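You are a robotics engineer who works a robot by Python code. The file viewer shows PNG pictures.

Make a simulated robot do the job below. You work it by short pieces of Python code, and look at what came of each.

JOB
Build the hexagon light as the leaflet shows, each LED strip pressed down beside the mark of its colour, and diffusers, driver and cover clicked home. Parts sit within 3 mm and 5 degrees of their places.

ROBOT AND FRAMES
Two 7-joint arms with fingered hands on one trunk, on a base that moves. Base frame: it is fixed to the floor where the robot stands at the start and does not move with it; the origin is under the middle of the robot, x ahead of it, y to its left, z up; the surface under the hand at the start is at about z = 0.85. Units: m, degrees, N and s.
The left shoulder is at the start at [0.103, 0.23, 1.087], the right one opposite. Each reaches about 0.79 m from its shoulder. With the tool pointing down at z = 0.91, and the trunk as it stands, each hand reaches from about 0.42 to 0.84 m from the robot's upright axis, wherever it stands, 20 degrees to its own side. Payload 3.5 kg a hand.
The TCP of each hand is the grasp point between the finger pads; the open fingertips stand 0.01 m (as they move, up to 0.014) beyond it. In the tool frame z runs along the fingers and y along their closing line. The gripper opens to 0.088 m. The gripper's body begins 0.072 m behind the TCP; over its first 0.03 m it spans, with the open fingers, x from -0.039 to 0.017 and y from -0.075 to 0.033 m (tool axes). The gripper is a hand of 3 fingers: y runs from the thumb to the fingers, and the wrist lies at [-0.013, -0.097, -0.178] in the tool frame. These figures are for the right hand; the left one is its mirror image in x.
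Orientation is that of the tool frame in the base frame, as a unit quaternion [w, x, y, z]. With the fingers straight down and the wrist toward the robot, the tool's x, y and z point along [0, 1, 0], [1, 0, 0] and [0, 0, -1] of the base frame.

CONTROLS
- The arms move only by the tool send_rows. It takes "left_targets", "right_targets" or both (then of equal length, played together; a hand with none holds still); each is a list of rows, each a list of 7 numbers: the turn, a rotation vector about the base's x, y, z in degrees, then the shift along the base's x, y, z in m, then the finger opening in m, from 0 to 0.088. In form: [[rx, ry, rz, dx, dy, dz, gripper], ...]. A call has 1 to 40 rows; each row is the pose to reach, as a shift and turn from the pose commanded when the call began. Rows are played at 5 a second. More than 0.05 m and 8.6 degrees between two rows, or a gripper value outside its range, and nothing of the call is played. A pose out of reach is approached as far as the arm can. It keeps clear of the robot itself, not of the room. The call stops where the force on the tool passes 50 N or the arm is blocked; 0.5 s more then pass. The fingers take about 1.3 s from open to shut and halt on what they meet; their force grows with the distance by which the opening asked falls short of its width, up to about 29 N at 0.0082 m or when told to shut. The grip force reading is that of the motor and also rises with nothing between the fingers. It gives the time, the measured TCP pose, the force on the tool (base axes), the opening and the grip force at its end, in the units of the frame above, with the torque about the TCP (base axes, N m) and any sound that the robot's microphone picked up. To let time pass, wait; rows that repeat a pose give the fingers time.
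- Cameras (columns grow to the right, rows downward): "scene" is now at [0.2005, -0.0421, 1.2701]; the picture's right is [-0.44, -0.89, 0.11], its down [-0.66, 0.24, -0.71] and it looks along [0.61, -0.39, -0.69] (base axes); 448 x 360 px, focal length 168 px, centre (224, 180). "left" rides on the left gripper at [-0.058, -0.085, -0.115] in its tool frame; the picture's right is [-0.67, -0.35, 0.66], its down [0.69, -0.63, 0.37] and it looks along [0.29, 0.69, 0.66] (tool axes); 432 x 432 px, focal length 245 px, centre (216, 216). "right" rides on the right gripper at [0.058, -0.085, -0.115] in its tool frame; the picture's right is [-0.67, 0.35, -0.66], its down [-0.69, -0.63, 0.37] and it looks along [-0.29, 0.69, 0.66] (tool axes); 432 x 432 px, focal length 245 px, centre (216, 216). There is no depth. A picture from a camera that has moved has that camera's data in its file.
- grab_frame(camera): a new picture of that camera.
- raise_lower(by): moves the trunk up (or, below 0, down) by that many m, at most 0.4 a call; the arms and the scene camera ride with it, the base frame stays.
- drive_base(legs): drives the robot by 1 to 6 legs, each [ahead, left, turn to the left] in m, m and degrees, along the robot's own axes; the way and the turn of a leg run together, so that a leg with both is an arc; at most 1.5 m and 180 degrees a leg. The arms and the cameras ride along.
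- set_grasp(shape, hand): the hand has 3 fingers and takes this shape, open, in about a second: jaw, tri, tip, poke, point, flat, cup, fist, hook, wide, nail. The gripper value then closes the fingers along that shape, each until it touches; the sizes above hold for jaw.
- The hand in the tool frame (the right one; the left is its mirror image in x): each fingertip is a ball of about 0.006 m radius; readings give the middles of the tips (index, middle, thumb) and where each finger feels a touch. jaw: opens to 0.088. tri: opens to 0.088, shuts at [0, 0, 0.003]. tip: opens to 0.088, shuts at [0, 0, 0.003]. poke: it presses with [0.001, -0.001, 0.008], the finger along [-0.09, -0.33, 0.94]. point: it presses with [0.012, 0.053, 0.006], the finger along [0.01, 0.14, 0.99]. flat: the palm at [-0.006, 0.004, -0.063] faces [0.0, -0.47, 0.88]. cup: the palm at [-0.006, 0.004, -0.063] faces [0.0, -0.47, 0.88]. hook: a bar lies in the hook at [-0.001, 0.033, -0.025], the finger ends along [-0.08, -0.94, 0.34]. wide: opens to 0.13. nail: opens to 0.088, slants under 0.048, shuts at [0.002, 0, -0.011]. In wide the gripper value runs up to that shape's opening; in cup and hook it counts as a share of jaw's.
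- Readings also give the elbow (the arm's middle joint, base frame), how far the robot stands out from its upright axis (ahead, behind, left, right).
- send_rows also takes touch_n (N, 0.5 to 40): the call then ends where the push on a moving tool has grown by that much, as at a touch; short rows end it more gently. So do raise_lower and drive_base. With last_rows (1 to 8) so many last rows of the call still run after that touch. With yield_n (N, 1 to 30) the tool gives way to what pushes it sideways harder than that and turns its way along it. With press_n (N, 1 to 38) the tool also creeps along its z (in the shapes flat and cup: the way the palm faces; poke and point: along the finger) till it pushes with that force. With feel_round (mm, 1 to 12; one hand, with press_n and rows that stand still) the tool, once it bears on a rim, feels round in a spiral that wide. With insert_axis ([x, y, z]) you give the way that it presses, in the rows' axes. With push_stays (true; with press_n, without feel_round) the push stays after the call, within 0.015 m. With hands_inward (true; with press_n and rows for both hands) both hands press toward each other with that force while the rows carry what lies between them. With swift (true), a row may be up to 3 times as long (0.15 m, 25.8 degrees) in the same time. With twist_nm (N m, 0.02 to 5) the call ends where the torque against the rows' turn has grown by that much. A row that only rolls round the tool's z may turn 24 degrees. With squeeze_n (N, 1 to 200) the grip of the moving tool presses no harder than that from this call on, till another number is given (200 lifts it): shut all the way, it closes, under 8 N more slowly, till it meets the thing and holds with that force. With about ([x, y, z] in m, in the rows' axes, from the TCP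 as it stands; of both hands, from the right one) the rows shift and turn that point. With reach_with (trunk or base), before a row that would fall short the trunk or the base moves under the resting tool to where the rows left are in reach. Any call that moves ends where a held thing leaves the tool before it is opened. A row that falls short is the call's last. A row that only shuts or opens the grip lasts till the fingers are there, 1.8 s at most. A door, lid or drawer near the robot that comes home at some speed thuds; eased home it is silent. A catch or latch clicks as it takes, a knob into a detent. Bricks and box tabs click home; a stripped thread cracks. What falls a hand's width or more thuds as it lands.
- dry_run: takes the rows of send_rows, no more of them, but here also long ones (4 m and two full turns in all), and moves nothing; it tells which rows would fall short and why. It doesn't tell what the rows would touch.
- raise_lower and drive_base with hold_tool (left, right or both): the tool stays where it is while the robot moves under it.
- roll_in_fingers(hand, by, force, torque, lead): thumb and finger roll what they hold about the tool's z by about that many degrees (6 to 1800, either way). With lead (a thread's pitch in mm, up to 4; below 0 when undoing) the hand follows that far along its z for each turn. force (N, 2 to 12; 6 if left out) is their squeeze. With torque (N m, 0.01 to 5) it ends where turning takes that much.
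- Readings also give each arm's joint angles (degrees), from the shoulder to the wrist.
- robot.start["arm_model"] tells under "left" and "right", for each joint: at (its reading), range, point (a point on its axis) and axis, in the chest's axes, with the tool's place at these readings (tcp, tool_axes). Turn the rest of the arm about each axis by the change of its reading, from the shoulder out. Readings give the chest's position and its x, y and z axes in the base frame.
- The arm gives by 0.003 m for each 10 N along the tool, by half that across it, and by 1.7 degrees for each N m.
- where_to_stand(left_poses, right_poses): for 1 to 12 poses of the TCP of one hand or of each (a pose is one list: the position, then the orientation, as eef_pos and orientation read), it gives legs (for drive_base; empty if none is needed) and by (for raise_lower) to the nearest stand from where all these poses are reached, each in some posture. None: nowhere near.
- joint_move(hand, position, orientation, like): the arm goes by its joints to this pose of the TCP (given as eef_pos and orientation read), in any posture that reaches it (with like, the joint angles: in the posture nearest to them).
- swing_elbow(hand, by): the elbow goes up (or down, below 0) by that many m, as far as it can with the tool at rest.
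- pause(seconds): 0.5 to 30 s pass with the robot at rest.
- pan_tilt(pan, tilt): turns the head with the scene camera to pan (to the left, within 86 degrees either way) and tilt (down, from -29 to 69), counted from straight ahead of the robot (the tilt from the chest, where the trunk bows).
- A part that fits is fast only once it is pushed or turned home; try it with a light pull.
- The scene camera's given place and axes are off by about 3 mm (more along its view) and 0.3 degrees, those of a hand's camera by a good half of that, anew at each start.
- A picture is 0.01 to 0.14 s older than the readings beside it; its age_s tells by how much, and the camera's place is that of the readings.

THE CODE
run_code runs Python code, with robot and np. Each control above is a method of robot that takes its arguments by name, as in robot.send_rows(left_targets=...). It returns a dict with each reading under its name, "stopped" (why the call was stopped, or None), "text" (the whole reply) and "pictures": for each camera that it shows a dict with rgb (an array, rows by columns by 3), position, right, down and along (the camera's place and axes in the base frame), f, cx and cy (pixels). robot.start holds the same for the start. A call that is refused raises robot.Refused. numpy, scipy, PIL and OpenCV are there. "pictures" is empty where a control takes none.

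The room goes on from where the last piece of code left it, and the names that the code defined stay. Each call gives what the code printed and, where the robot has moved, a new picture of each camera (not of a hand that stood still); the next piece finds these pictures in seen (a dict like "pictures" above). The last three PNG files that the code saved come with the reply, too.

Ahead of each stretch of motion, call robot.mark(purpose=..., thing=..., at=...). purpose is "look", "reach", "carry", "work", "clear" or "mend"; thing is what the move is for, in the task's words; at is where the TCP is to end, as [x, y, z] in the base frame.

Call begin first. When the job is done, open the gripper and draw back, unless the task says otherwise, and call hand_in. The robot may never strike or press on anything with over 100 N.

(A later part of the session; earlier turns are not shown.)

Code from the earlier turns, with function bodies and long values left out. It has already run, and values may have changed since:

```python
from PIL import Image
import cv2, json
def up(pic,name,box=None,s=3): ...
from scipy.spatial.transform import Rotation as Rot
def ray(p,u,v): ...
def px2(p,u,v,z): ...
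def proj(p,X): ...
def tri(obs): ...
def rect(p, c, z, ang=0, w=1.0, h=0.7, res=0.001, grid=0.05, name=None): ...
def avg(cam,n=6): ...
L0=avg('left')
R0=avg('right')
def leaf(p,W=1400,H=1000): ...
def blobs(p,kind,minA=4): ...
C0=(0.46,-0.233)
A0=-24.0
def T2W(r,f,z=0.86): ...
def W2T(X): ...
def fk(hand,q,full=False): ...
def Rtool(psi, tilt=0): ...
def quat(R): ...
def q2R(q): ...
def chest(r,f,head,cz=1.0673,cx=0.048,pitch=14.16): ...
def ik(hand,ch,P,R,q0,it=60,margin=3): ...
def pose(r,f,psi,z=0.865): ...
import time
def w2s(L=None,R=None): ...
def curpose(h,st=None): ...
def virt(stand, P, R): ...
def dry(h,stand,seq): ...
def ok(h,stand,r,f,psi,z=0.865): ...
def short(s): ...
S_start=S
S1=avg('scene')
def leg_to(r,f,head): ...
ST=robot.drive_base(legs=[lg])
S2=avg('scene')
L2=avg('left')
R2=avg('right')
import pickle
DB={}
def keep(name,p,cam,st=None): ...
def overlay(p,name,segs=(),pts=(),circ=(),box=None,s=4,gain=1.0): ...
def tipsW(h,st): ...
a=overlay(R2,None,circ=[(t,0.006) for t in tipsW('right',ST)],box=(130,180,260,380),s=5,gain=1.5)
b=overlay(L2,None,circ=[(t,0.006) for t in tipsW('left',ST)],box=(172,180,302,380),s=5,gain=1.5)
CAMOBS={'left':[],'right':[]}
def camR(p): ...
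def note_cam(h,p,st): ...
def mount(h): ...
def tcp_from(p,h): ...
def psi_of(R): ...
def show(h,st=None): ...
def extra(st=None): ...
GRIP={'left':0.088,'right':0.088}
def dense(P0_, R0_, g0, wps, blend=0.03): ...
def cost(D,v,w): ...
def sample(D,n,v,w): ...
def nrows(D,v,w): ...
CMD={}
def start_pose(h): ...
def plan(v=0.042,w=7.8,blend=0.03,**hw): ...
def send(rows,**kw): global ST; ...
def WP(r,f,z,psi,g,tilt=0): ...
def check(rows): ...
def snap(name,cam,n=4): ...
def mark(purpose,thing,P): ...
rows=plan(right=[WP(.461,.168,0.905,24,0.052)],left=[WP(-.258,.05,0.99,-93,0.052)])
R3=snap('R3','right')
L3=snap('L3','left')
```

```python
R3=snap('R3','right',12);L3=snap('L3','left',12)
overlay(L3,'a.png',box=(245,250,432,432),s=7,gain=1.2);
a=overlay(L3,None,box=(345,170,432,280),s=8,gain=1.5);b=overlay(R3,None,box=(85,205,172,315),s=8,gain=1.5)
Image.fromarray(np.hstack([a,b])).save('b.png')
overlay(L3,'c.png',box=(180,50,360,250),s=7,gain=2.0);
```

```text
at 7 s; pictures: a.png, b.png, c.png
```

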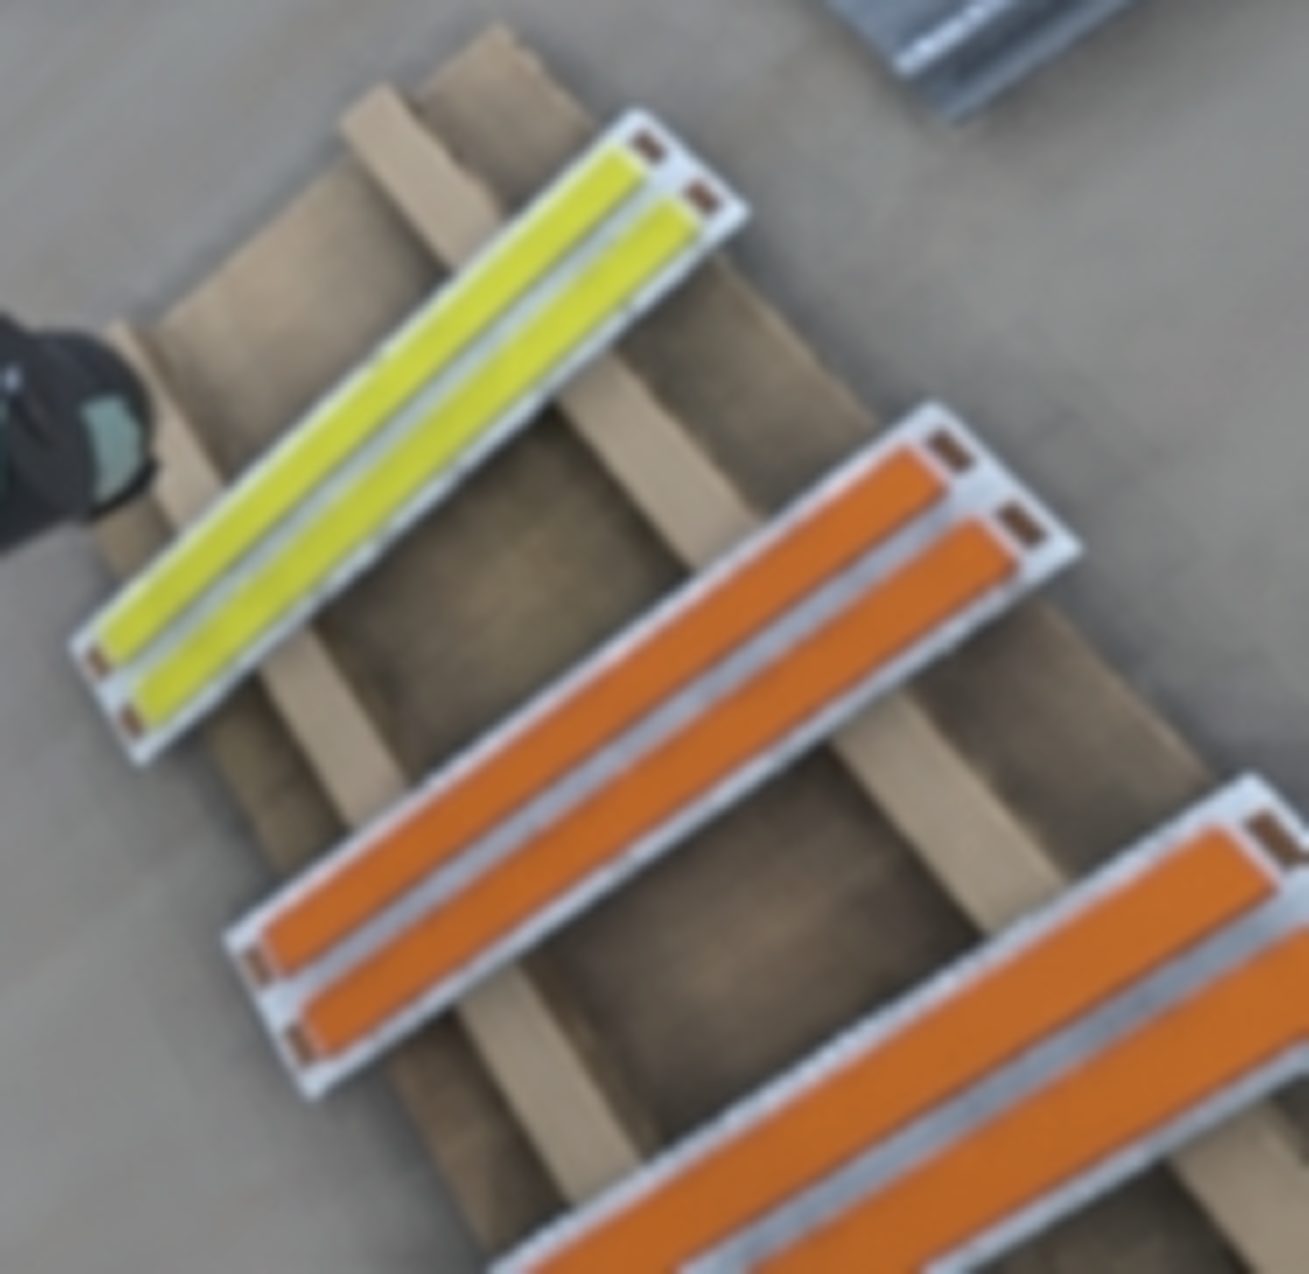

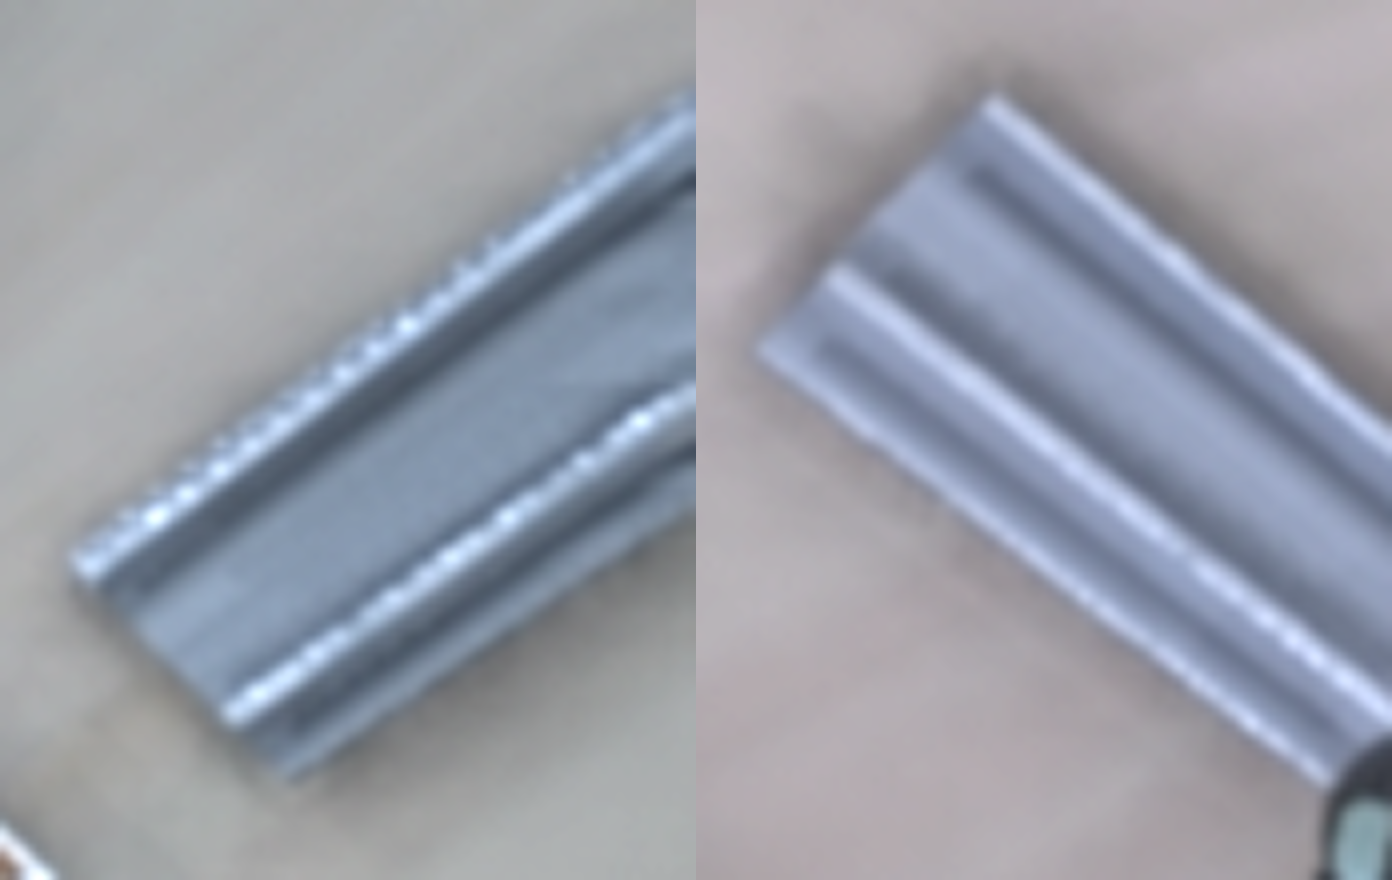

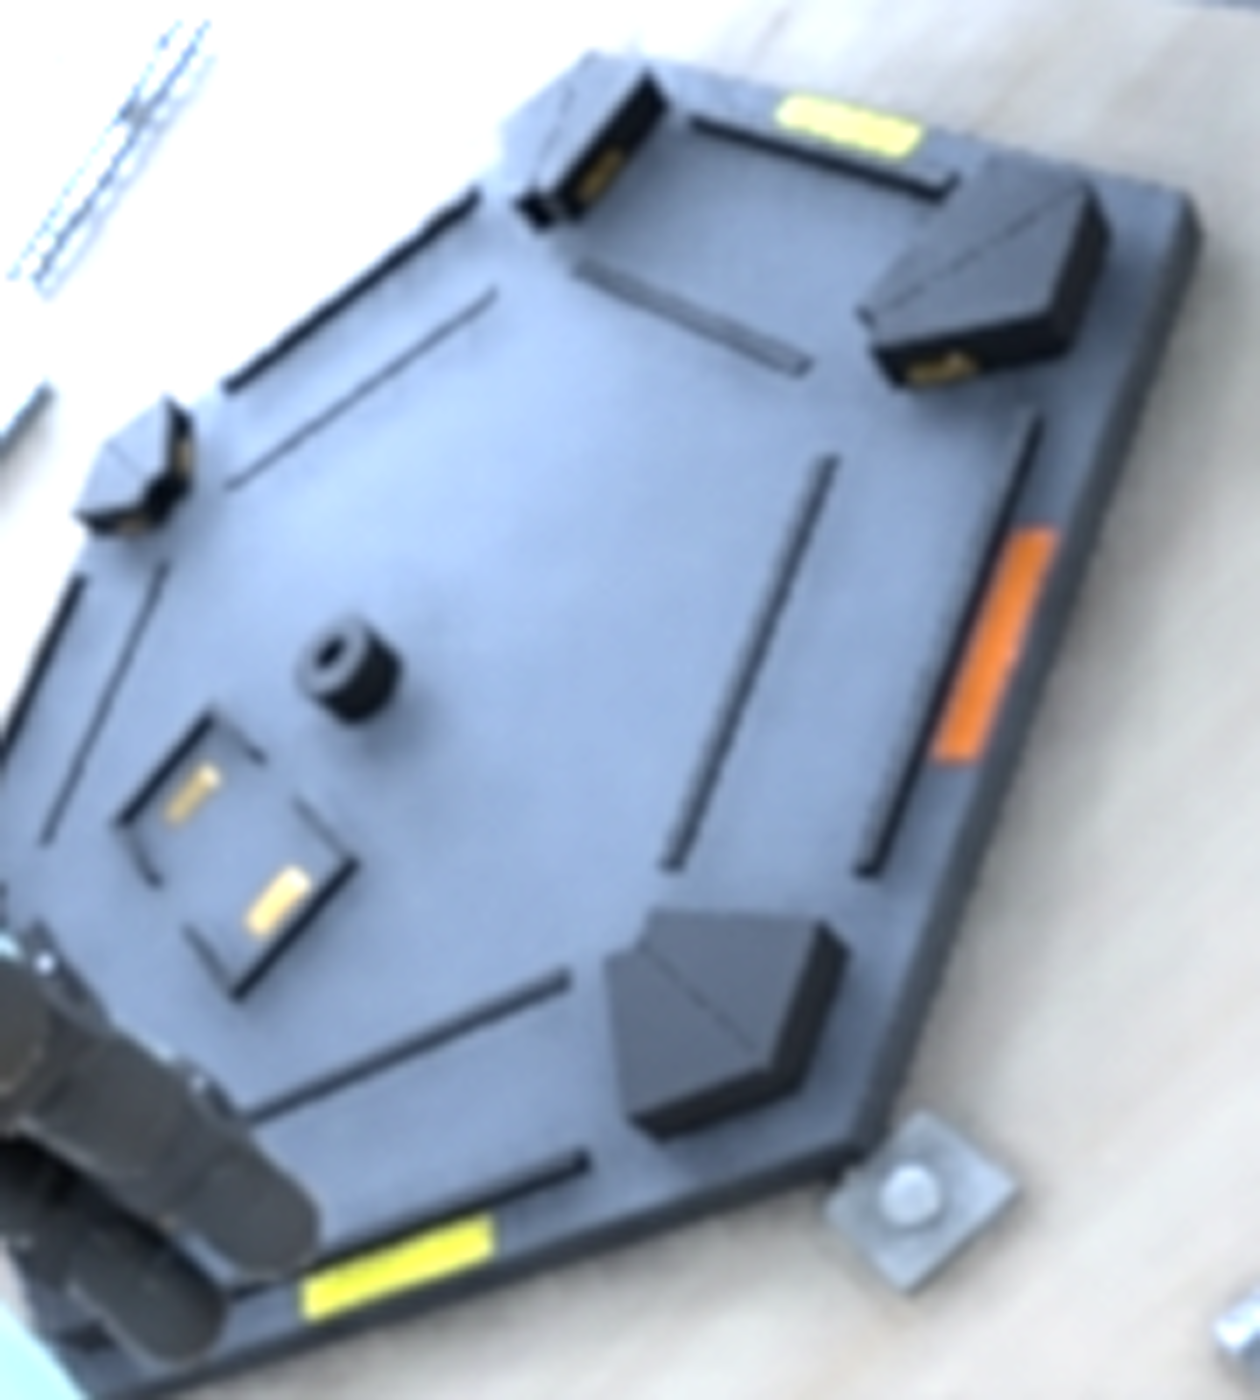

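```python
import os,sys,shutil
print(os.cpu_count(),sys.version)
for m in ('numba','torch','skimage','matplotlib'):
    try: __import__(m); print(m,'yes')
    except Exception as e: print(m,'no')
def T3(X): return np.r_[W2T(X),X[2]]*1000
# strip corners
l3=lambda x,y:(L3,245+x/7,250+y/7); l0=lambda x,y:(L0,190+x/5,160+y/5); l2=lambda x,y:(L2,x/3,y/3)
for n,obs in dict(y_nr=[l3(637,103),l0(693,364)],y_nl=[l3(752,210),l0(640,383)],y_fr=[l3(67,648),l0(596,96),l2(691,1074)],y_fl=[l3(140,768),l0(546,120),l2(668,1093)],
   o_nr=[l3(933,398),l0(560,411)],o_nl=[l3(1085,547),l0(508,427)],o_fr=[l3(221,938),l0(495,145),l2(642,1111)],o_fl=[l3(313,1104),l0(452,167),l2(621,1126)],
   wallL=[(L3,345+230/8,170+720/8),l0(675,455)],wallR=[(L3,345+88/8,170+577/8),l0(748,440)],
   rack=[l3(503,20),l0(785,329)],bolt=[(L3,180+910/7,50+1193/7),l0(910,348)]).items():
    X,e=tri(obs); print(n,T3(X).round(1),np.round(e,1).tolist())
```

```text
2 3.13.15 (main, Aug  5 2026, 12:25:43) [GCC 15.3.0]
numba no
torch no
skimage no
matplotlib no
y_nr [-252.7   12.9  865.7] [[0.4, -0.1], [0.0, -0.2]]
y_nl [-271.    12.6  864.1] [[-0.1, 0.0], [-0.0, 0.1]]
y_fr [-257.7  126.   866.1] [[0.8, -1.6], [-0.5, 0.3], [-0.4, -1.0]]
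y_fl [-276.8  124.4  867.7] [[0.4, -1.1], [-0.3, 0.3], [-0.3, -0.6]]
o_nr [-298.9   12.6  864.4] [[0.8, -0.0], [0.1, -0.3]]
o_nl [-317.8   12.3  865.6] [[0.7, 0.0], [0.1, -0.2]]
o_fr [-298.4  124.6  868.1] [[0.7, -1.3], [-0.6, -0.0], [0.0, -0.5]]
o_fl [-317.6  124.8  867.2] [[0.5, -1.0], [-0.6, -0.1], [0.3, -0.2]]
wallL [-268.1  -12.5  859.1] [[0.0, 0.0], [0.0, -0.0]]
wallR [-245.9  -14.2  858.2] [[-0.1, 0.0], [-0.0, 0.0]]
rack [-225.8   19.5  853.3] [[0.0, -0.0], [0.0, -0.0]]
bolt [-195.2   -0.4  857.5] [[0.3, -0.1], [0.0, -0.2]]
at 7 s; pictures: none, as the robot has not moved
```

```python
from scipy.ndimage import gaussian_filter
import scipy.sparse as sps
RT=Rot.from_euler('z',A0-90,degrees=True).as_matrix(); OT=np.array([C0[0],C0[1],0.])
toT=lambda X:(np.asarray(X)-OT)@RT*1000
toW=lambda X:np.asarray(X)/1000@RT.T+OT
CAL={c:np.zeros(6) for c in ('scene','left','right')}   # mm, deg in camera axes
def camT(p,cal=None):
    c=CAL[p['cam']] if cal is None else cal; R=RT.T@camR(p)
    return toT(p['position'])+R@c[:3], R@Rot.from_rotvec(c[3:],degrees=True).as_matrix()
def corr(p):
    o,R=camT(p); q=dict(p); q['position']=toW(o); RW=RT@R; q['right'],q['down'],q['along']=RW.T; return q
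def prism(poly,z0,z1,name,M=None,t=None):
    poly=np.array(poly,float); n=len(poly); e=np.roll(poly,-1,0)-poly
    if np.sum(poly[:,0]*e[:,1]-poly[:,1]*e[:,0])<0: poly=poly[::-1]; e=np.roll(poly,-1,0)-poly
    N=np.c_[e[:,1],-e[:,0],np.zeros(n)]; N/=np.linalg.norm(N,axis=1)[:,None]
    d=np.r_[(N[:,:2]*poly).sum(1),z1,-z0]; N=np.vstack([N,[0,0,1],[0,0,-1]])
    V=np.vstack([np.c_[poly,np.full(n,z0)],np.c_[poly,np.full(n,z1)]])
    if M is not None: N=N@M.T; d=d+N@t; V=V@M.T+t
    return dict(N=N,d=d,V=V,name=name,n=n)
def box(x0,x1,y0,y1,z0,z1,name,M=None,t=None): return prism([(x0,y0),(x1,y0),(x1,y1),(x0,y1)],z0,z1,name,M,t)
def Rz(a): return Rot.from_euler('z',a,degrees=True).as_matrix()
def pj(p,cam,X):
    Y=(np.asarray(X,float)-cam[0])@cam[1]; return np.stack([p['cx']+p['f']*Y[...,0]/Y[...,2],p['cy']+p['f']*Y[...,1]/Y[...,2]],-1),Y[...,2]
def render(p,cam,solids,bx,ss=3):
    x0,y0,x1,y1=bx; W=(x1-x0)*ss;H=(y1-y0)*ss
    lab=np.zeros((H,W),np.int16); zb=np.full((H,W),1e9,np.float32); k=1
    us=((np.arange(W)+.5)/ss+x0-p['cx'])/p['f']; vs=((np.arange(H)+.5)/ss+y0-p['cy'])/p['f']
    us=us.astype(np.float32);vs=vs.astype(np.float32)
    for s in solids:
        nf=len(s['d']); q,dep=pj(p,cam,s['V'])
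        if dep.max()>1:
            if dep.min()>1: a=np.floor((q.min(0)-[x0,y0])*ss).astype(int)-1; b=np.ceil((q.max(0)-[x0,y0])*ss).astype(int)+1
            else: a=(0,0);b=(W,H)
            a=np.maximum(a,0);b=np.minimum(b,[W,H])
            if b[0]>a[0] and b[1]>a[1]:
                Nc=(s['N']@cam[1]); dc=s['d']-s['N']@cam[0]; dc[np.abs(dc)<1e-4]=1e-4
                G=(Nc/dc[:,None]).astype(np.float32)   # inverse depth planes
                u=us[None,a[0]:b[0]];v=vs[a[1]:b[1],None]
                fr=np.where(dc<0)[0]; bk=np.where(dc>0)[0]
                if len(fr):
                    w=None
                    for j in fr:
                        wj=G[j,0]*u+(G[j,1]*v+G[j,2])
                        if w is None: w=wj; fi=np.full(w.shape,k+j,np.int16)
                        else: m=wj<w; w=np.where(m,wj,w); fi[m]=k+j
                    hit=w>0
                    for j in bk: hit&=w>=(G[j,0]*u+(G[j,1]*v+G[j,2]))
                    z=1/np.maximum(w,1e-9); Z=zb[a[1]:b[1],a[0]:b[0]]; hit&=z<Z
                    Z[hit]=z[hit]; lab[a[1]:b[1],a[0]:b[0]][hit]=fi[hit]
        k+=nf
    return lab,k
def edges(solids):
    E=[]
    for s in solids:
        n=s['n'];V=s['V']
        for i in range(n): E+=[(V[n+i],V[n+(i+1)%n]),(V[i],V[n+i]),(V[i],V[(i+1)%n])]
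    return E
def draw(p,solids,name=None,bx=None,s=6,gain=1.3,cam=None,col=(0,255,0),plain=False):
    cam=cam or camT(p); H,W=p['rgb'].shape[:2]
    if bx is None:
        q=np.vstack([pj(p,cam,x['V'])[0] for x in solids]); bx=np.r_[q.min(0)-10,q.max(0)+10]
    bx=[int(max(0,bx[0])),int(max(0,bx[1])),int(min(W,bx[2])),int(min(H,bx[3]))]
    im=cv2.resize(np.clip(p['rgb'][bx[1]:bx[3],bx[0]:bx[2]]*gain,0,255).astype(np.uint8),None,fx=s,fy=s,interpolation=cv2.INTER_CUBIC)
    if not plain:
        lab,_=render(p,cam,solids,bx,s); e=np.zeros(lab.shape,bool); e[:,1:]|=lab[:,1:]!=lab[:,:-1]; e[1:]|=lab[1:]!=lab[:-1]
        im[e]=(0.35*im[e]+0.65*np.array(col)).astype(np.uint8)
    if name: Image.fromarray(im).save(name)
    return im
def sheet(ims,name,axis=1):
    if axis==1:
        H=max(i.shape[0] for i in ims); out=np.hstack([np.pad(i,((0,H-i.shape[0]),(0,6),(0,0))) for i in ims])
    else:
        W=max(i.shape[1] for i in ims); out=np.vstack([np.pad(i,((0,6),(0,W-i.shape[1]),(0,0))) for i in ims])
    if name: Image.fromarray(out).save(name)
    return out
G=dict(hx=-3.,hy=-0.5,ha=0.,zt=850.,hp=10.,ap=156.,ri0=102.,ri1=105.,ro0=142.,ro1=145.,rl=45.,rh=2.5,m0=147.,m1=155.,ml=22.5,
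       bf=58.,b0=108.,b1=143.,bh=12.,dy=50.,dx0=41.,dw0=18.5,dt=3.,dh=5.,dg=13.,px=28.,pw=4.,pl=8.,bo=10.5,boh=14.)
def bayframe(k,g=None):
    g=g or G; M=Rz(g['ha']-60*k); return M,np.array([g['hx'],g['hy'],g['zt']+g['hp']])
def hexmodel(g):
    S_=[];M,t=bayframe(0,g); Rr=g['ap']/np.cos(np.pi/6)
    S_.append(prism([(Rr*np.cos(a),Rr*np.sin(a)) for a in np.arange(6)*np.pi/3],-g['hp'],0,'plate',M,t))
    for k in range(6):
        M,t=bayframe(k,g)
        S_.append(box(-g['rl'],g['rl'],g['ri0'],g['ri1'],0,g['rh'],'ri%d'%k,M,t)); S_.append(box(-g['rl'],g['rl'],g['ro0'],g['ro1'],0,g['rh'],'ro%d'%k,M,t))
        S_.append(box(-g['ml'],g['ml'],g['m0'],g['m1'],0,0.3,'mark%d'%k,M,t))
        tn=np.tan(np.pi/6)
        for sg in (1,-1):
            S_.append(prism([(sg*g['bf'],g['b0']),(sg*g['b0']*tn,g['b0']),(sg*g['b1']*tn,g['b1']),(sg*g['bf'],g['b1'])],0,g['bh'],'blk%d'%k,M,t))
    M,t=bayframe(0,g); y=g['dy']
    for sg in (1,-1):
        xs=sorted([sg*g['dx0'],sg*(g['dx0']+g['dt'])]); S_.append(box(*xs,y-g['dw0']-g['dt'],y+g['dw0']+g['dt'],0,g['dh'],'cr',M,t))
        xs=sorted([sg*g['dg'],sg*g['dx0']])
        S_.append(box(*xs,y+g['dw0'],y+g['dw0']+g['dt'],0,g['dh'],'cr',M,t)); S_.append(box(*xs,y-g['dw0']-g['dt'],y-g['dw0'],0,g['dh'],'cr',M,t))
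        S_.append(box(sg*g['px']-g['pw'],sg*g['px']+g['pw'],y-g['pl'],y+g['pl'],0,0.3,'pad',M,t))
    S_.append(prism([(g['bo']*np.cos(a),g['bo']*np.sin(a)) for a in np.arange(12)*np.pi/6],0,g['boh'],'boss',M,t))
    return S_
hm=hexmodel(G)
draw(DB['L3'],hm,'a.png',s=6,gain=2,bx=(160,50,360,260));draw(DB['R0'],hm,'b.png',s=5,gain=2,bx=(0,80,190,370));draw(DB['L2'],hm,'c.png',s=6,gain=2,bx=(280,200,432,432));
```

```text
at 7 s; pictures: a.png, b.png, c.png
```

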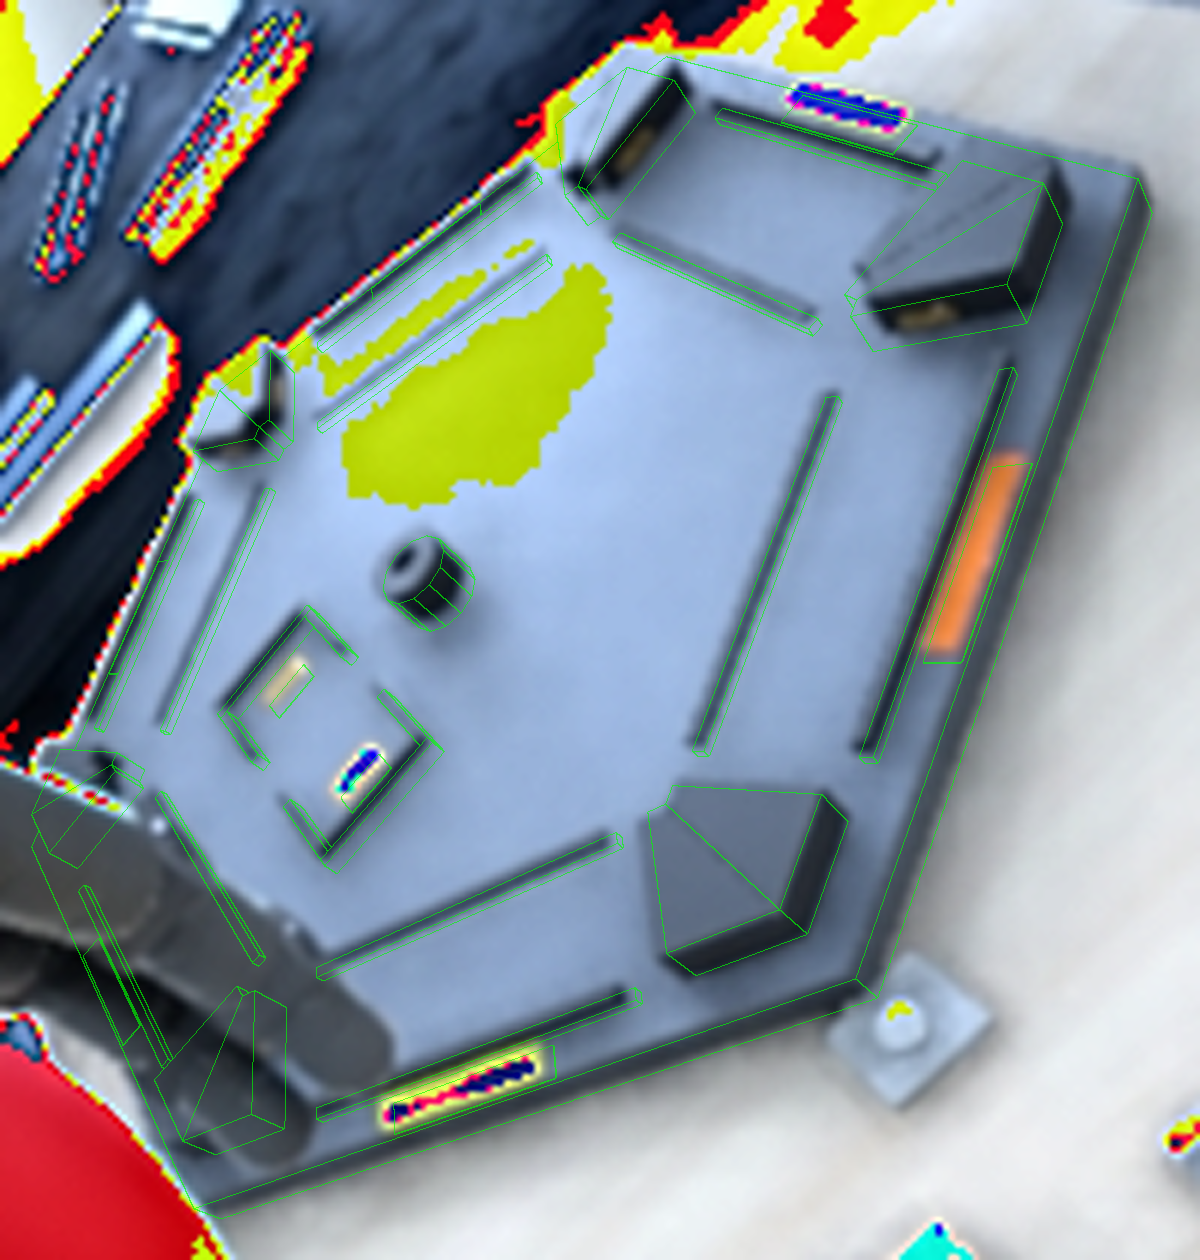

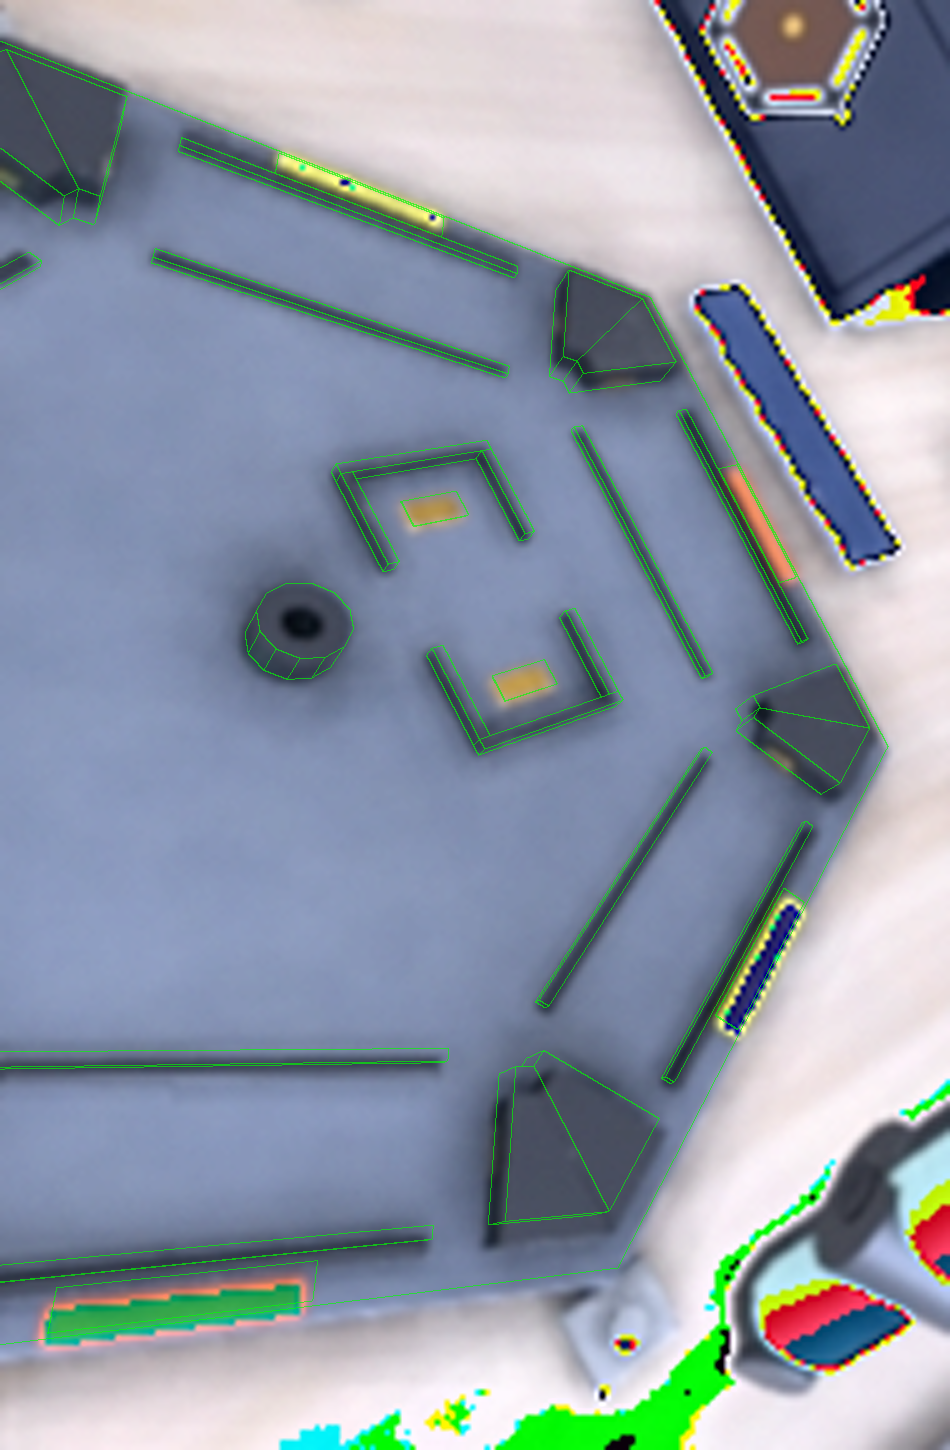

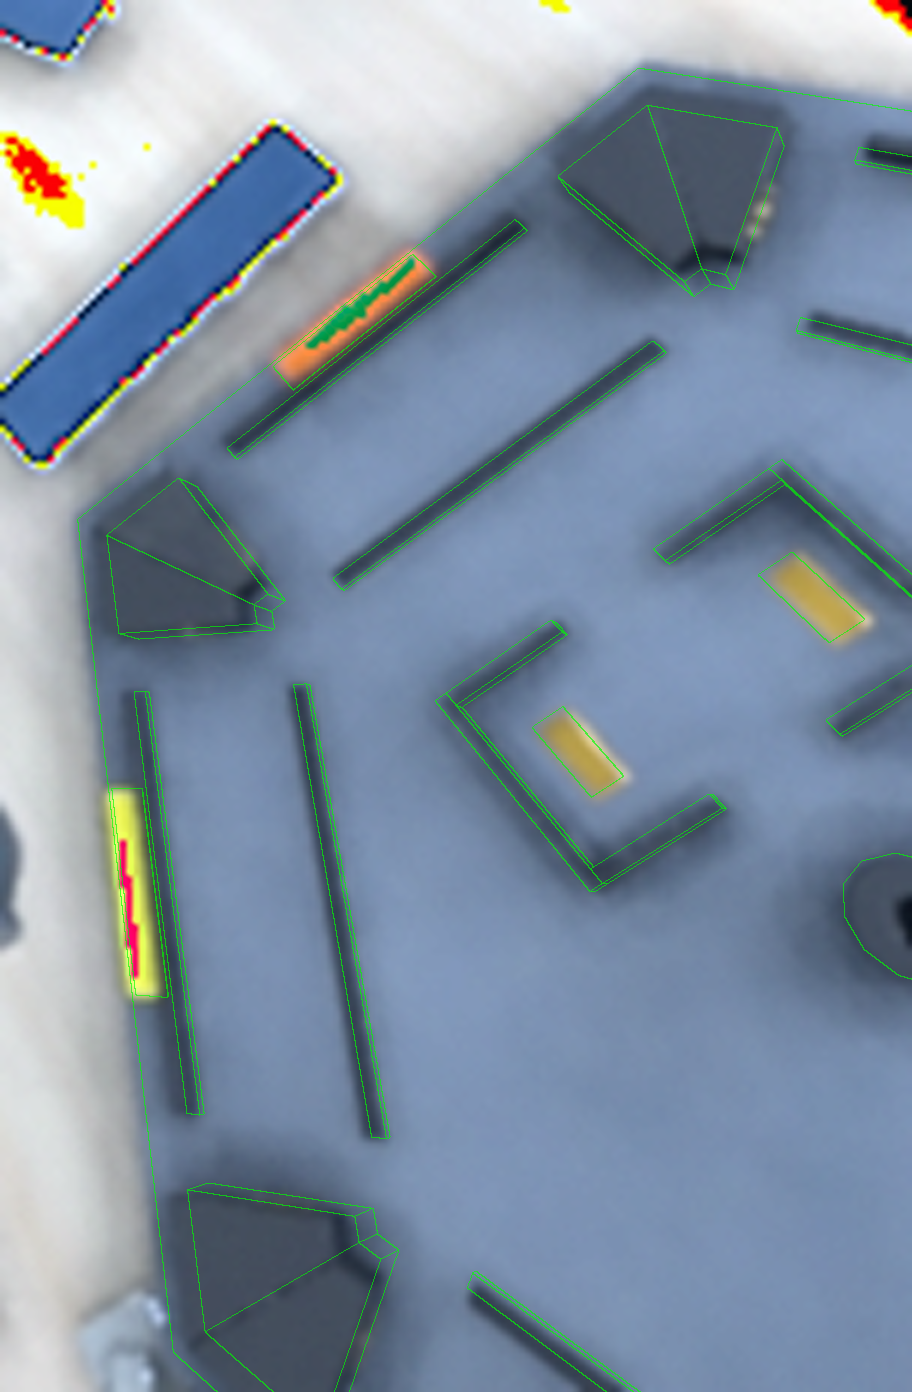

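```python
_draw=draw
def draw(p,solids,name=None,bx=None,s=6,gain=1.3,**k): return _draw(p,solids,name,bx,s,float(gain),**k)
def handmask(p,grow=3):
    H,W=p['rgb'].shape[:2]; m=np.zeros((H,W),np.uint8); h=p['cam']
    if h=='scene':
        m[318:]=1; return m>0
    X=(lambda u,v:(int(u),int(v))) if h=='right' else (lambda u,v:(int(432-u),int(v)))
    cv2.fillPoly(m,[np.array([X(*a) for a in [(432,224),(345,182),(290,168),(277,176),(270,214),(235,230),(217,275),(207,292),(212,315),(240,327),(310,283),(335,340),(366,367),(373,432),(432,432)]])],1)
    P,R=tcp_from(p,h); tips=[pj(p,camT(p),toT(P+R@np.array(t)))[0] for t in p['st'][h+'_fingertips']]
    I=lambda a:(int(a[0]),int(a[1]))
    cv2.line(m,X(225,305),I(tips[2]),1,38); cv2.line(m,X(225,305),X(197,318),1,34)
    for t in tips[:2]: cv2.line(m,X(245,203),I(t),1,24)
    cv2.line(m,X(245,203),X(285,190),1,38);cv2.line(m,X(245,218),X(285,205),1,24)
    return cv2.dilate(m,np.ones((2*grow+1,2*grow+1),np.uint8))>0
SIG={'scene':0.45,'left':0.8,'right':0.95}
class View:
    def __init__(s,p,solids,pad=5,ss=3,mask=None,cam=None,hp=4.0,use_hand=True,focus=None):
        s.p=p; cam=cam or camT(p); H,W=p['rgb'].shape[:2]; s.ss=ss; s.hp=hp
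        fs=focus or solids
        q=[pj(p,cam,x['V']) for x in fs]; q=np.vstack([a[0][a[1]>5] for a in q])
        bx=np.r_[np.floor(q.min(0))-pad-4,np.ceil(q.max(0))+pad+4].astype(int); s.bx=[max(0,bx[0]),max(0,bx[1]),min(W,bx[2]),min(H,bx[3])]
        x0,y0,x1,y1=s.bx; s.ok=x1>x0+6 and y1>y0+6
        if not s.ok: return
        lab,_=render(p,cam,fs,s.bx,1); m=cv2.dilate((lab>0).astype(np.uint8),cv2.getStructuringElement(cv2.MORPH_ELLIPSE,(2*pad+1,2*pad+1)))>0
        if use_hand: m&=~handmask(p)[y0:y1,x0:x1]
        if mask is not None: m&=~mask[y0:y1,x0:x1]
        s.m=m; s.ok=m.sum()>60; s.mf=m.astype(np.float32); s.den=cv2.GaussianBlur(s.mf,(0,0),hp)+1e-6
        s.img=p['rgb'][y0:y1,x0:x1].astype(np.float32); s.I=s.high(s.img); s.sig=SIG[p['cam']]
    def high(s,a):
        if a.ndim==2: return (a-0.9*cv2.GaussianBlur(a*s.mf,(0,0),s.hp)/s.den)[s.m]
        return (a-0.9*cv2.GaussianBlur(a*s.mf[...,None],(0,0),s.hp)/s.den[...,None])[s.m]
    def down(s,a):
        H,W=s.m.shape; return cv2.GaussianBlur(cv2.resize(a,(W,H),interpolation=cv2.INTER_AREA),(0,0),s.sig)
    def colours(s,lab,K):
        cnt=np.bincount(lab.ravel(),minlength=K); ids=np.where(cnt>0)[0]
        C=np.array([s.high(s.down((lab==i).astype(np.float32))) for i in ids]).T
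        mean=s.img[s.m].mean(0); lam=0.02
        w=np.ones(len(C),np.float32); b=s.I-C.sum(1)[:,None]*mean
        for it in range(3):
            Cw=C*w[:,None]; Hc=Cw.T@C+lam*np.eye(len(ids)); col=np.linalg.solve(Hc,Cw.T@b); r=b-C@col
            e=np.linalg.norm(r,axis=1); sc=max(4.0,2.5*np.median(e)); w=(1/(1+(e/(2*sc))**2)).astype(np.float32)
        lut=np.tile(mean,(K,1)).astype(np.float32); lut[ids]+=col
        s.C,s.Cw,s.Hc,s.w,s.r,s.lut,s.sc=C,Cw,Hc,w,r,lut,sc
    def synth(s,lab): return s.high(s.down(s.lut[lab]))
    def normal(s,build,keys,steps):
        # build(dict of deltas)->(cam,solids)
        cam,sol=build({}); lab,K=render(s.p,cam,sol,s.bx,s.ss); s.colours(lab,K); s.lab=lab
        J=[]
        for k,h in zip(keys,steps):
            a=s.synth(render(s.p,*build({k:h}),s.bx,s.ss)[0]); b=s.synth(render(s.p,*build({k:-h}),s.bx,s.ss)[0]); d=(a-b)/(2*h)
            d=d-s.C@np.linalg.solve(s.Hc,s.Cw.T@d); J.append(d.ravel())
        J=np.array(J).T; w=np.repeat(s.w,3); var=(s.w*(s.r**2).mean(1)).sum()/s.w.sum(); s.rms=np.sqrt(var); var=var*40
        return (J*w[:,None]).T@J/var,(J*w[:,None]).T@s.r.ravel()/var
def movecam(cam,d): return cam[0]+cam[1]@d[:3],cam[1]@Rot.from_rotvec(d[3:],degrees=True).as_matrix()
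NUIS={}
def vcam(name): return movecam(camT(DB[name]),NUIS.get(name,np.zeros(6)))
# first: per-view pose of the camera against the fixed model
def view_pose(name,solids,it=4,**kw):
    p=DB[name]; d=np.zeros(6); c0=camT(p); v=View(p,solids,**kw); pr=np.diag(1/np.array([4,4,4,.6,.6,.6])**2)
    for i in range(it):
        def build(dd):
            e=d.copy()
            for k in dd: e[k]+=dd[k]
            return movecam(c0,e),solids
        Hh,g=v.normal(build,range(6),[.5,.5,1.,.1,.1,.25]); d+=np.linalg.solve(Hh+pr,g-pr@d)
    return d,v
t=time.time()
for n in ('S0','S1','S2','R0','L2','L3','L0'):
    d,v=view_pose(n,hm,it=5); NUIS[n]=d; print(n,d.round(2),'rms %.1f'%v.rms,time.time()-t)
```

```text
S0 [-0.73  0.52  1.84 -0.21 -0.26 -0.16] rms 6.5 2.340284824371338
S1 [ 0.27 -0.42  2.75 -0.17 -0.2   0.01] rms 6.0 4.757022142410278
S2 [-1.38 -0.07  2.97 -0.19 -0.14 -0.15] rms 5.5 7.786102294921875
R0 [-1.04  0.26  3.95  0.18 -0.12 -0.07] rms 2.5 14.545765161514282
L2 [ 2.63  1.18  5.72 -0.23  0.06 -0.17] rms 2.7 17.073081731796265
L3 [ 1.45 -0.2   5.62 -0.09  0.16 -0.17] rms 4.6 21.25916576385498
L0 [ 3.2   0.57  8.05 -0.45  0.38 -0.58] rms 4.0 22.46652913093567
at 7 s; pictures: none, as the robot has not moved
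```

```python
CALP={'scene':np.array([2.5,2.5,4,.3,.3,.3]),'left':np.array([1.3,1.3,2,.17,.17,.17]),'right':np.array([1.3,1.3,2,.17,.17,.17])}
NP_=np.array([.4,.4,.4,.05,.05,.05])
def gfit(terms,g,free,it=3,cal=True,prior=None,step=None,verbose=True,np_=None,extraN=()):
    # terms: list of (viewname, modelfn, keys, View kwargs)
    prior=prior or {}; step=step or {}; np_=NP_ if np_ is None else np_
    names=sorted({t[0] for t in terms}); cams=list(CAL)
    idx={k:i for i,k in enumerate(free)}; n=len(free); ci={c:n+6*i for i,c in enumerate(cams)}; n+=18; vi={v:n+6*i for i,v in enumerate(names)}; n+=6*len(names)
    for i in range(it):
        Hh=np.zeros((n,n));b=np.zeros(n); rm=[]
        for vn,fn,keys,kw in terms:
            p=DB[vn]; c0=vcam(vn); sol=fn(g); kw=dict(kw)
            if 'focus' in kw: kw['focus']=kw['focus'](g)
            v=View(p,sol,cam=c0,**kw)
            if not v.ok: continue
            keys=[k for k in keys if k in idx]
            def build(dd):
                e=np.zeros(6); gg=None
                for k in dd:
                    if isinstance(k,int): e[k]=dd[k]
                    else: gg=dict(g); gg[k]+=dd[k]
                return movecam(c0,e),(fn(gg) if gg else sol)
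            dist=np.linalg.norm(np.mean([s_['V'].mean(0) for s_ in (kw.get('focus') or sol)],0)-c0[0]); u=0.35*dist/p['f']
            A,gv=v.normal(build,list(range(6))+keys,[u,u,2*u,.08,.08,.25]+[step.get(k,u) for k in keys]); rm.append('%s %.1f'%(vn,v.rms))
            M=np.zeros((6+len(keys),n)); M[:6,ci[p['cam']]:ci[p['cam']]+6]=np.eye(6); M[:6,vi[vn]:vi[vn]+6]=np.eye(6)
            for j,k in enumerate(keys): M[6+j,idx[k]]=1
            Hh+=M.T@A@M; b+=M.T@gv
        for k in free:
            mu,sd=prior.get(k,(g[k],3.)); Hh[idx[k],idx[k]]+=1/sd**2; b[idx[k]]+=(mu-g[k])/sd**2
        for c in cams:
            sl=slice(ci[c],ci[c]+6)
            if cal: Hh[sl,sl]+=np.diag(1/CALP[c]**2); b[sl]+=-CAL[c]/CALP[c]**2
            else: Hh[sl,sl]+=np.eye(6)*1e10
        for vn in names:
            sl=slice(vi[vn],vi[vn]+6); Hh[sl,sl]+=np.diag(1/np_**2); b[sl]+=-NUIS.get(vn,np.zeros(6))/np_**2
        d=np.linalg.solve(Hh,b); sd=np.sqrt(np.diag(np.linalg.inv(Hh)))
        for k in free: g[k]+=d[idx[k]]
        if cal:
            for c in cams: CAL[c]=CAL[c]+d[ci[c]:ci[c]+6]
        for vn in names: NUIS[vn]=NUIS.get(vn,np.zeros(6))+d[vi[vn]:vi[vn]+6]
    if verbose:
        print(' '.join('%s=%.2f(%.2f)'%(k,g[k],sd[idx[k]]) for k in free)); print('rms',rm,'last step %.2f'%np.abs(d[:len(free)]).max())
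        if cal:
            for c in cams: print(c,CAL[c].round(2),sd[ci[c]:ci[c]+6].round(2))
        if verbose>1:
            for vn in names: print(vn,NUIS[vn].round(2))
    return g
HV=['S0','S1','S2','R0','L2','L3','L0']
shape=['ap','ri0','ri1','ro0','ro1','rl','rh','m0','m1','ml','bf','b0','b1','bh']
t=time.time()
gfit([(n,hexmodel,['hx','hy','ha','hp','zt']+shape,{}) for n in HV],G,['hx','hy','ha','hp','zt']+shape,it=2,step={'ha':.15},verbose=2)
print(time.time()-t)
```

```text
hx=-2.68(0.11) hy=-0.46(0.10) ha=-0.02(0.02) hp=10.64(0.18) zt=849.57(0.19) ap=156.63(0.07) ri0=102.10(0.06) ri1=105.77(0.07) ro0=141.60(0.08) ro1=146.53(0.09) rl=44.78(0.08) rh=2.30(0.09) m0=147.91(0.08) m1=155.52(0.08) ml=22.20(0.07) bf=57.74(0.06) b0=110.40(0.17) b1=145.71(0.09) bh=12.92(0.11)
rms ['S0 5.7', 'S1 5.8', 'S2 5.0', 'R0 2.4', 'L2 2.5', 'L3 4.3', 'L0 3.6'] last step 1.10
scene [-1.02  0.66  2.56 -0.18 -0.18 -0.05] [0.27 0.26 0.3  0.03 0.03 0.04]
left [ 2.39  0.53  4.6  -0.16  0.04 -0.22] [0.29 0.28 0.31 0.04 0.04 0.04]
right [-0.34  0.15  2.96  0.17 -0.06 -0.13] [0.41 0.42 0.43 0.05 0.05 0.05]
L0 [ 0.6   0.05  0.28 -0.07  0.02 -0.06]
L2 [-0.23  0.31  0.34 -0.02 -0.    0.03]
L3 [-0.14 -0.31 -0.43  0.08 -0.01  0.01]
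R0 [-0.03  0.01  0.12  0.01 -0.01 -0.01]
S0 [-0.12  0.29 -0.28 -0.05 -0.07 -0.02]
S1 [ 0.51 -0.17 -0.14  0.04  0.04  0.04]
S2 [-0.41 -0.1   0.44  0.    0.02 -0.02]
23.37146306037903
at 7 s; pictures: none, as the robot has not moved
```

```python
G.update(c_hl=56.,c_fw=17.,c_ft=1.5,c_wi=10.2,c_wo=12.,c_wh=8.5)
def chan_solids(g,M,t):
    L=g['c_hl']
    return [box(-L,L,-g['c_fw'],-g['c_wo'],0,g['c_ft'],'foot',M,t),box(-L,L,g['c_wo'],g['c_fw'],0,g['c_ft'],'foot',M,t),box(-L,L,-g['c_wi'],g['c_wi'],0,g['c_ft'],'floor',M,t),
            box(-L,L,g['c_wi'],g['c_wo'],0,g['c_wh'],'wall',M,t),box(-L,L,-g['c_wo'],-g['c_wi'],0,g['c_wh'],'wall',M,t)]
def chanfn(n):
    return lambda g: chan_solids(g,Rz(g[n+'a']),np.array([g[n+'x'],g[n+'y'],g['zt']]))
for k,(r,f,a) in {1:(-.259,-.071,87),2:(.358,-.079,95.5),3:(.474,-.028,-41),4:(.492,-.125,3),5:(.461,.168,24),6:(.43,.342,-11)}.items():
    G['c%dx'%k],G['c%dy'%k],G['c%da'%k]=r*1000,f*1000,a
def rectT(vn,c,z,ang=0,w=160,h=70,res=0.2,gain=1.3,name=None,marks=()):
    p=DB[vn]; cam=vcam(vn); W=int(w/res);H=int(h/res)
    uu,vv=np.meshgrid((np.arange(W)+.5)*res-w/2,h/2-(np.arange(H)+.5)*res)
    X=np.dstack([uu,vv,np.zeros_like(uu)])@Rz(ang).T+[c[0],c[1],z]
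    q,dep=pj(p,cam,X); q=q-.5; q[dep<5]=-50
    im=cv2.remap(np.clip(p['rgb']*float(gain),0,255).astype(np.uint8),q[...,0].astype(np.float32),q[...,1].astype(np.float32),cv2.INTER_CUBIC)
    for x in np.arange(-int(w/20)*10,w/2,10):
        for y in np.arange(-int(h/20)*10,h/2,10): cv2.circle(im,(int((x+w/2)/res),int((h/2-y)/res)),2 if (x==0 or y==0) else 1,(255,0,0),-1)
    cv2.putText(im,vn,(4,14),0,0.5,(0,255,0),1)
    if name: Image.fromarray(im).save(name)
    return im
def rp(vn,n,z=858,**k): return rectT(vn,(G[n+'x'],G[n+'y']),z,G[n+'a'],**k)
sheet([sheet([rp('R3','c5'),rp('R2','c5')],None),sheet([rp('L3','c1'),rp('L0','c1')],None),sheet([rp('R2','c2'),rp('R2','c3')],None),sheet([rp('R3','c6'),rp('R0','c6')],None)],'a.png',0);
```

```text
at 7 s; pictures: a.png
```

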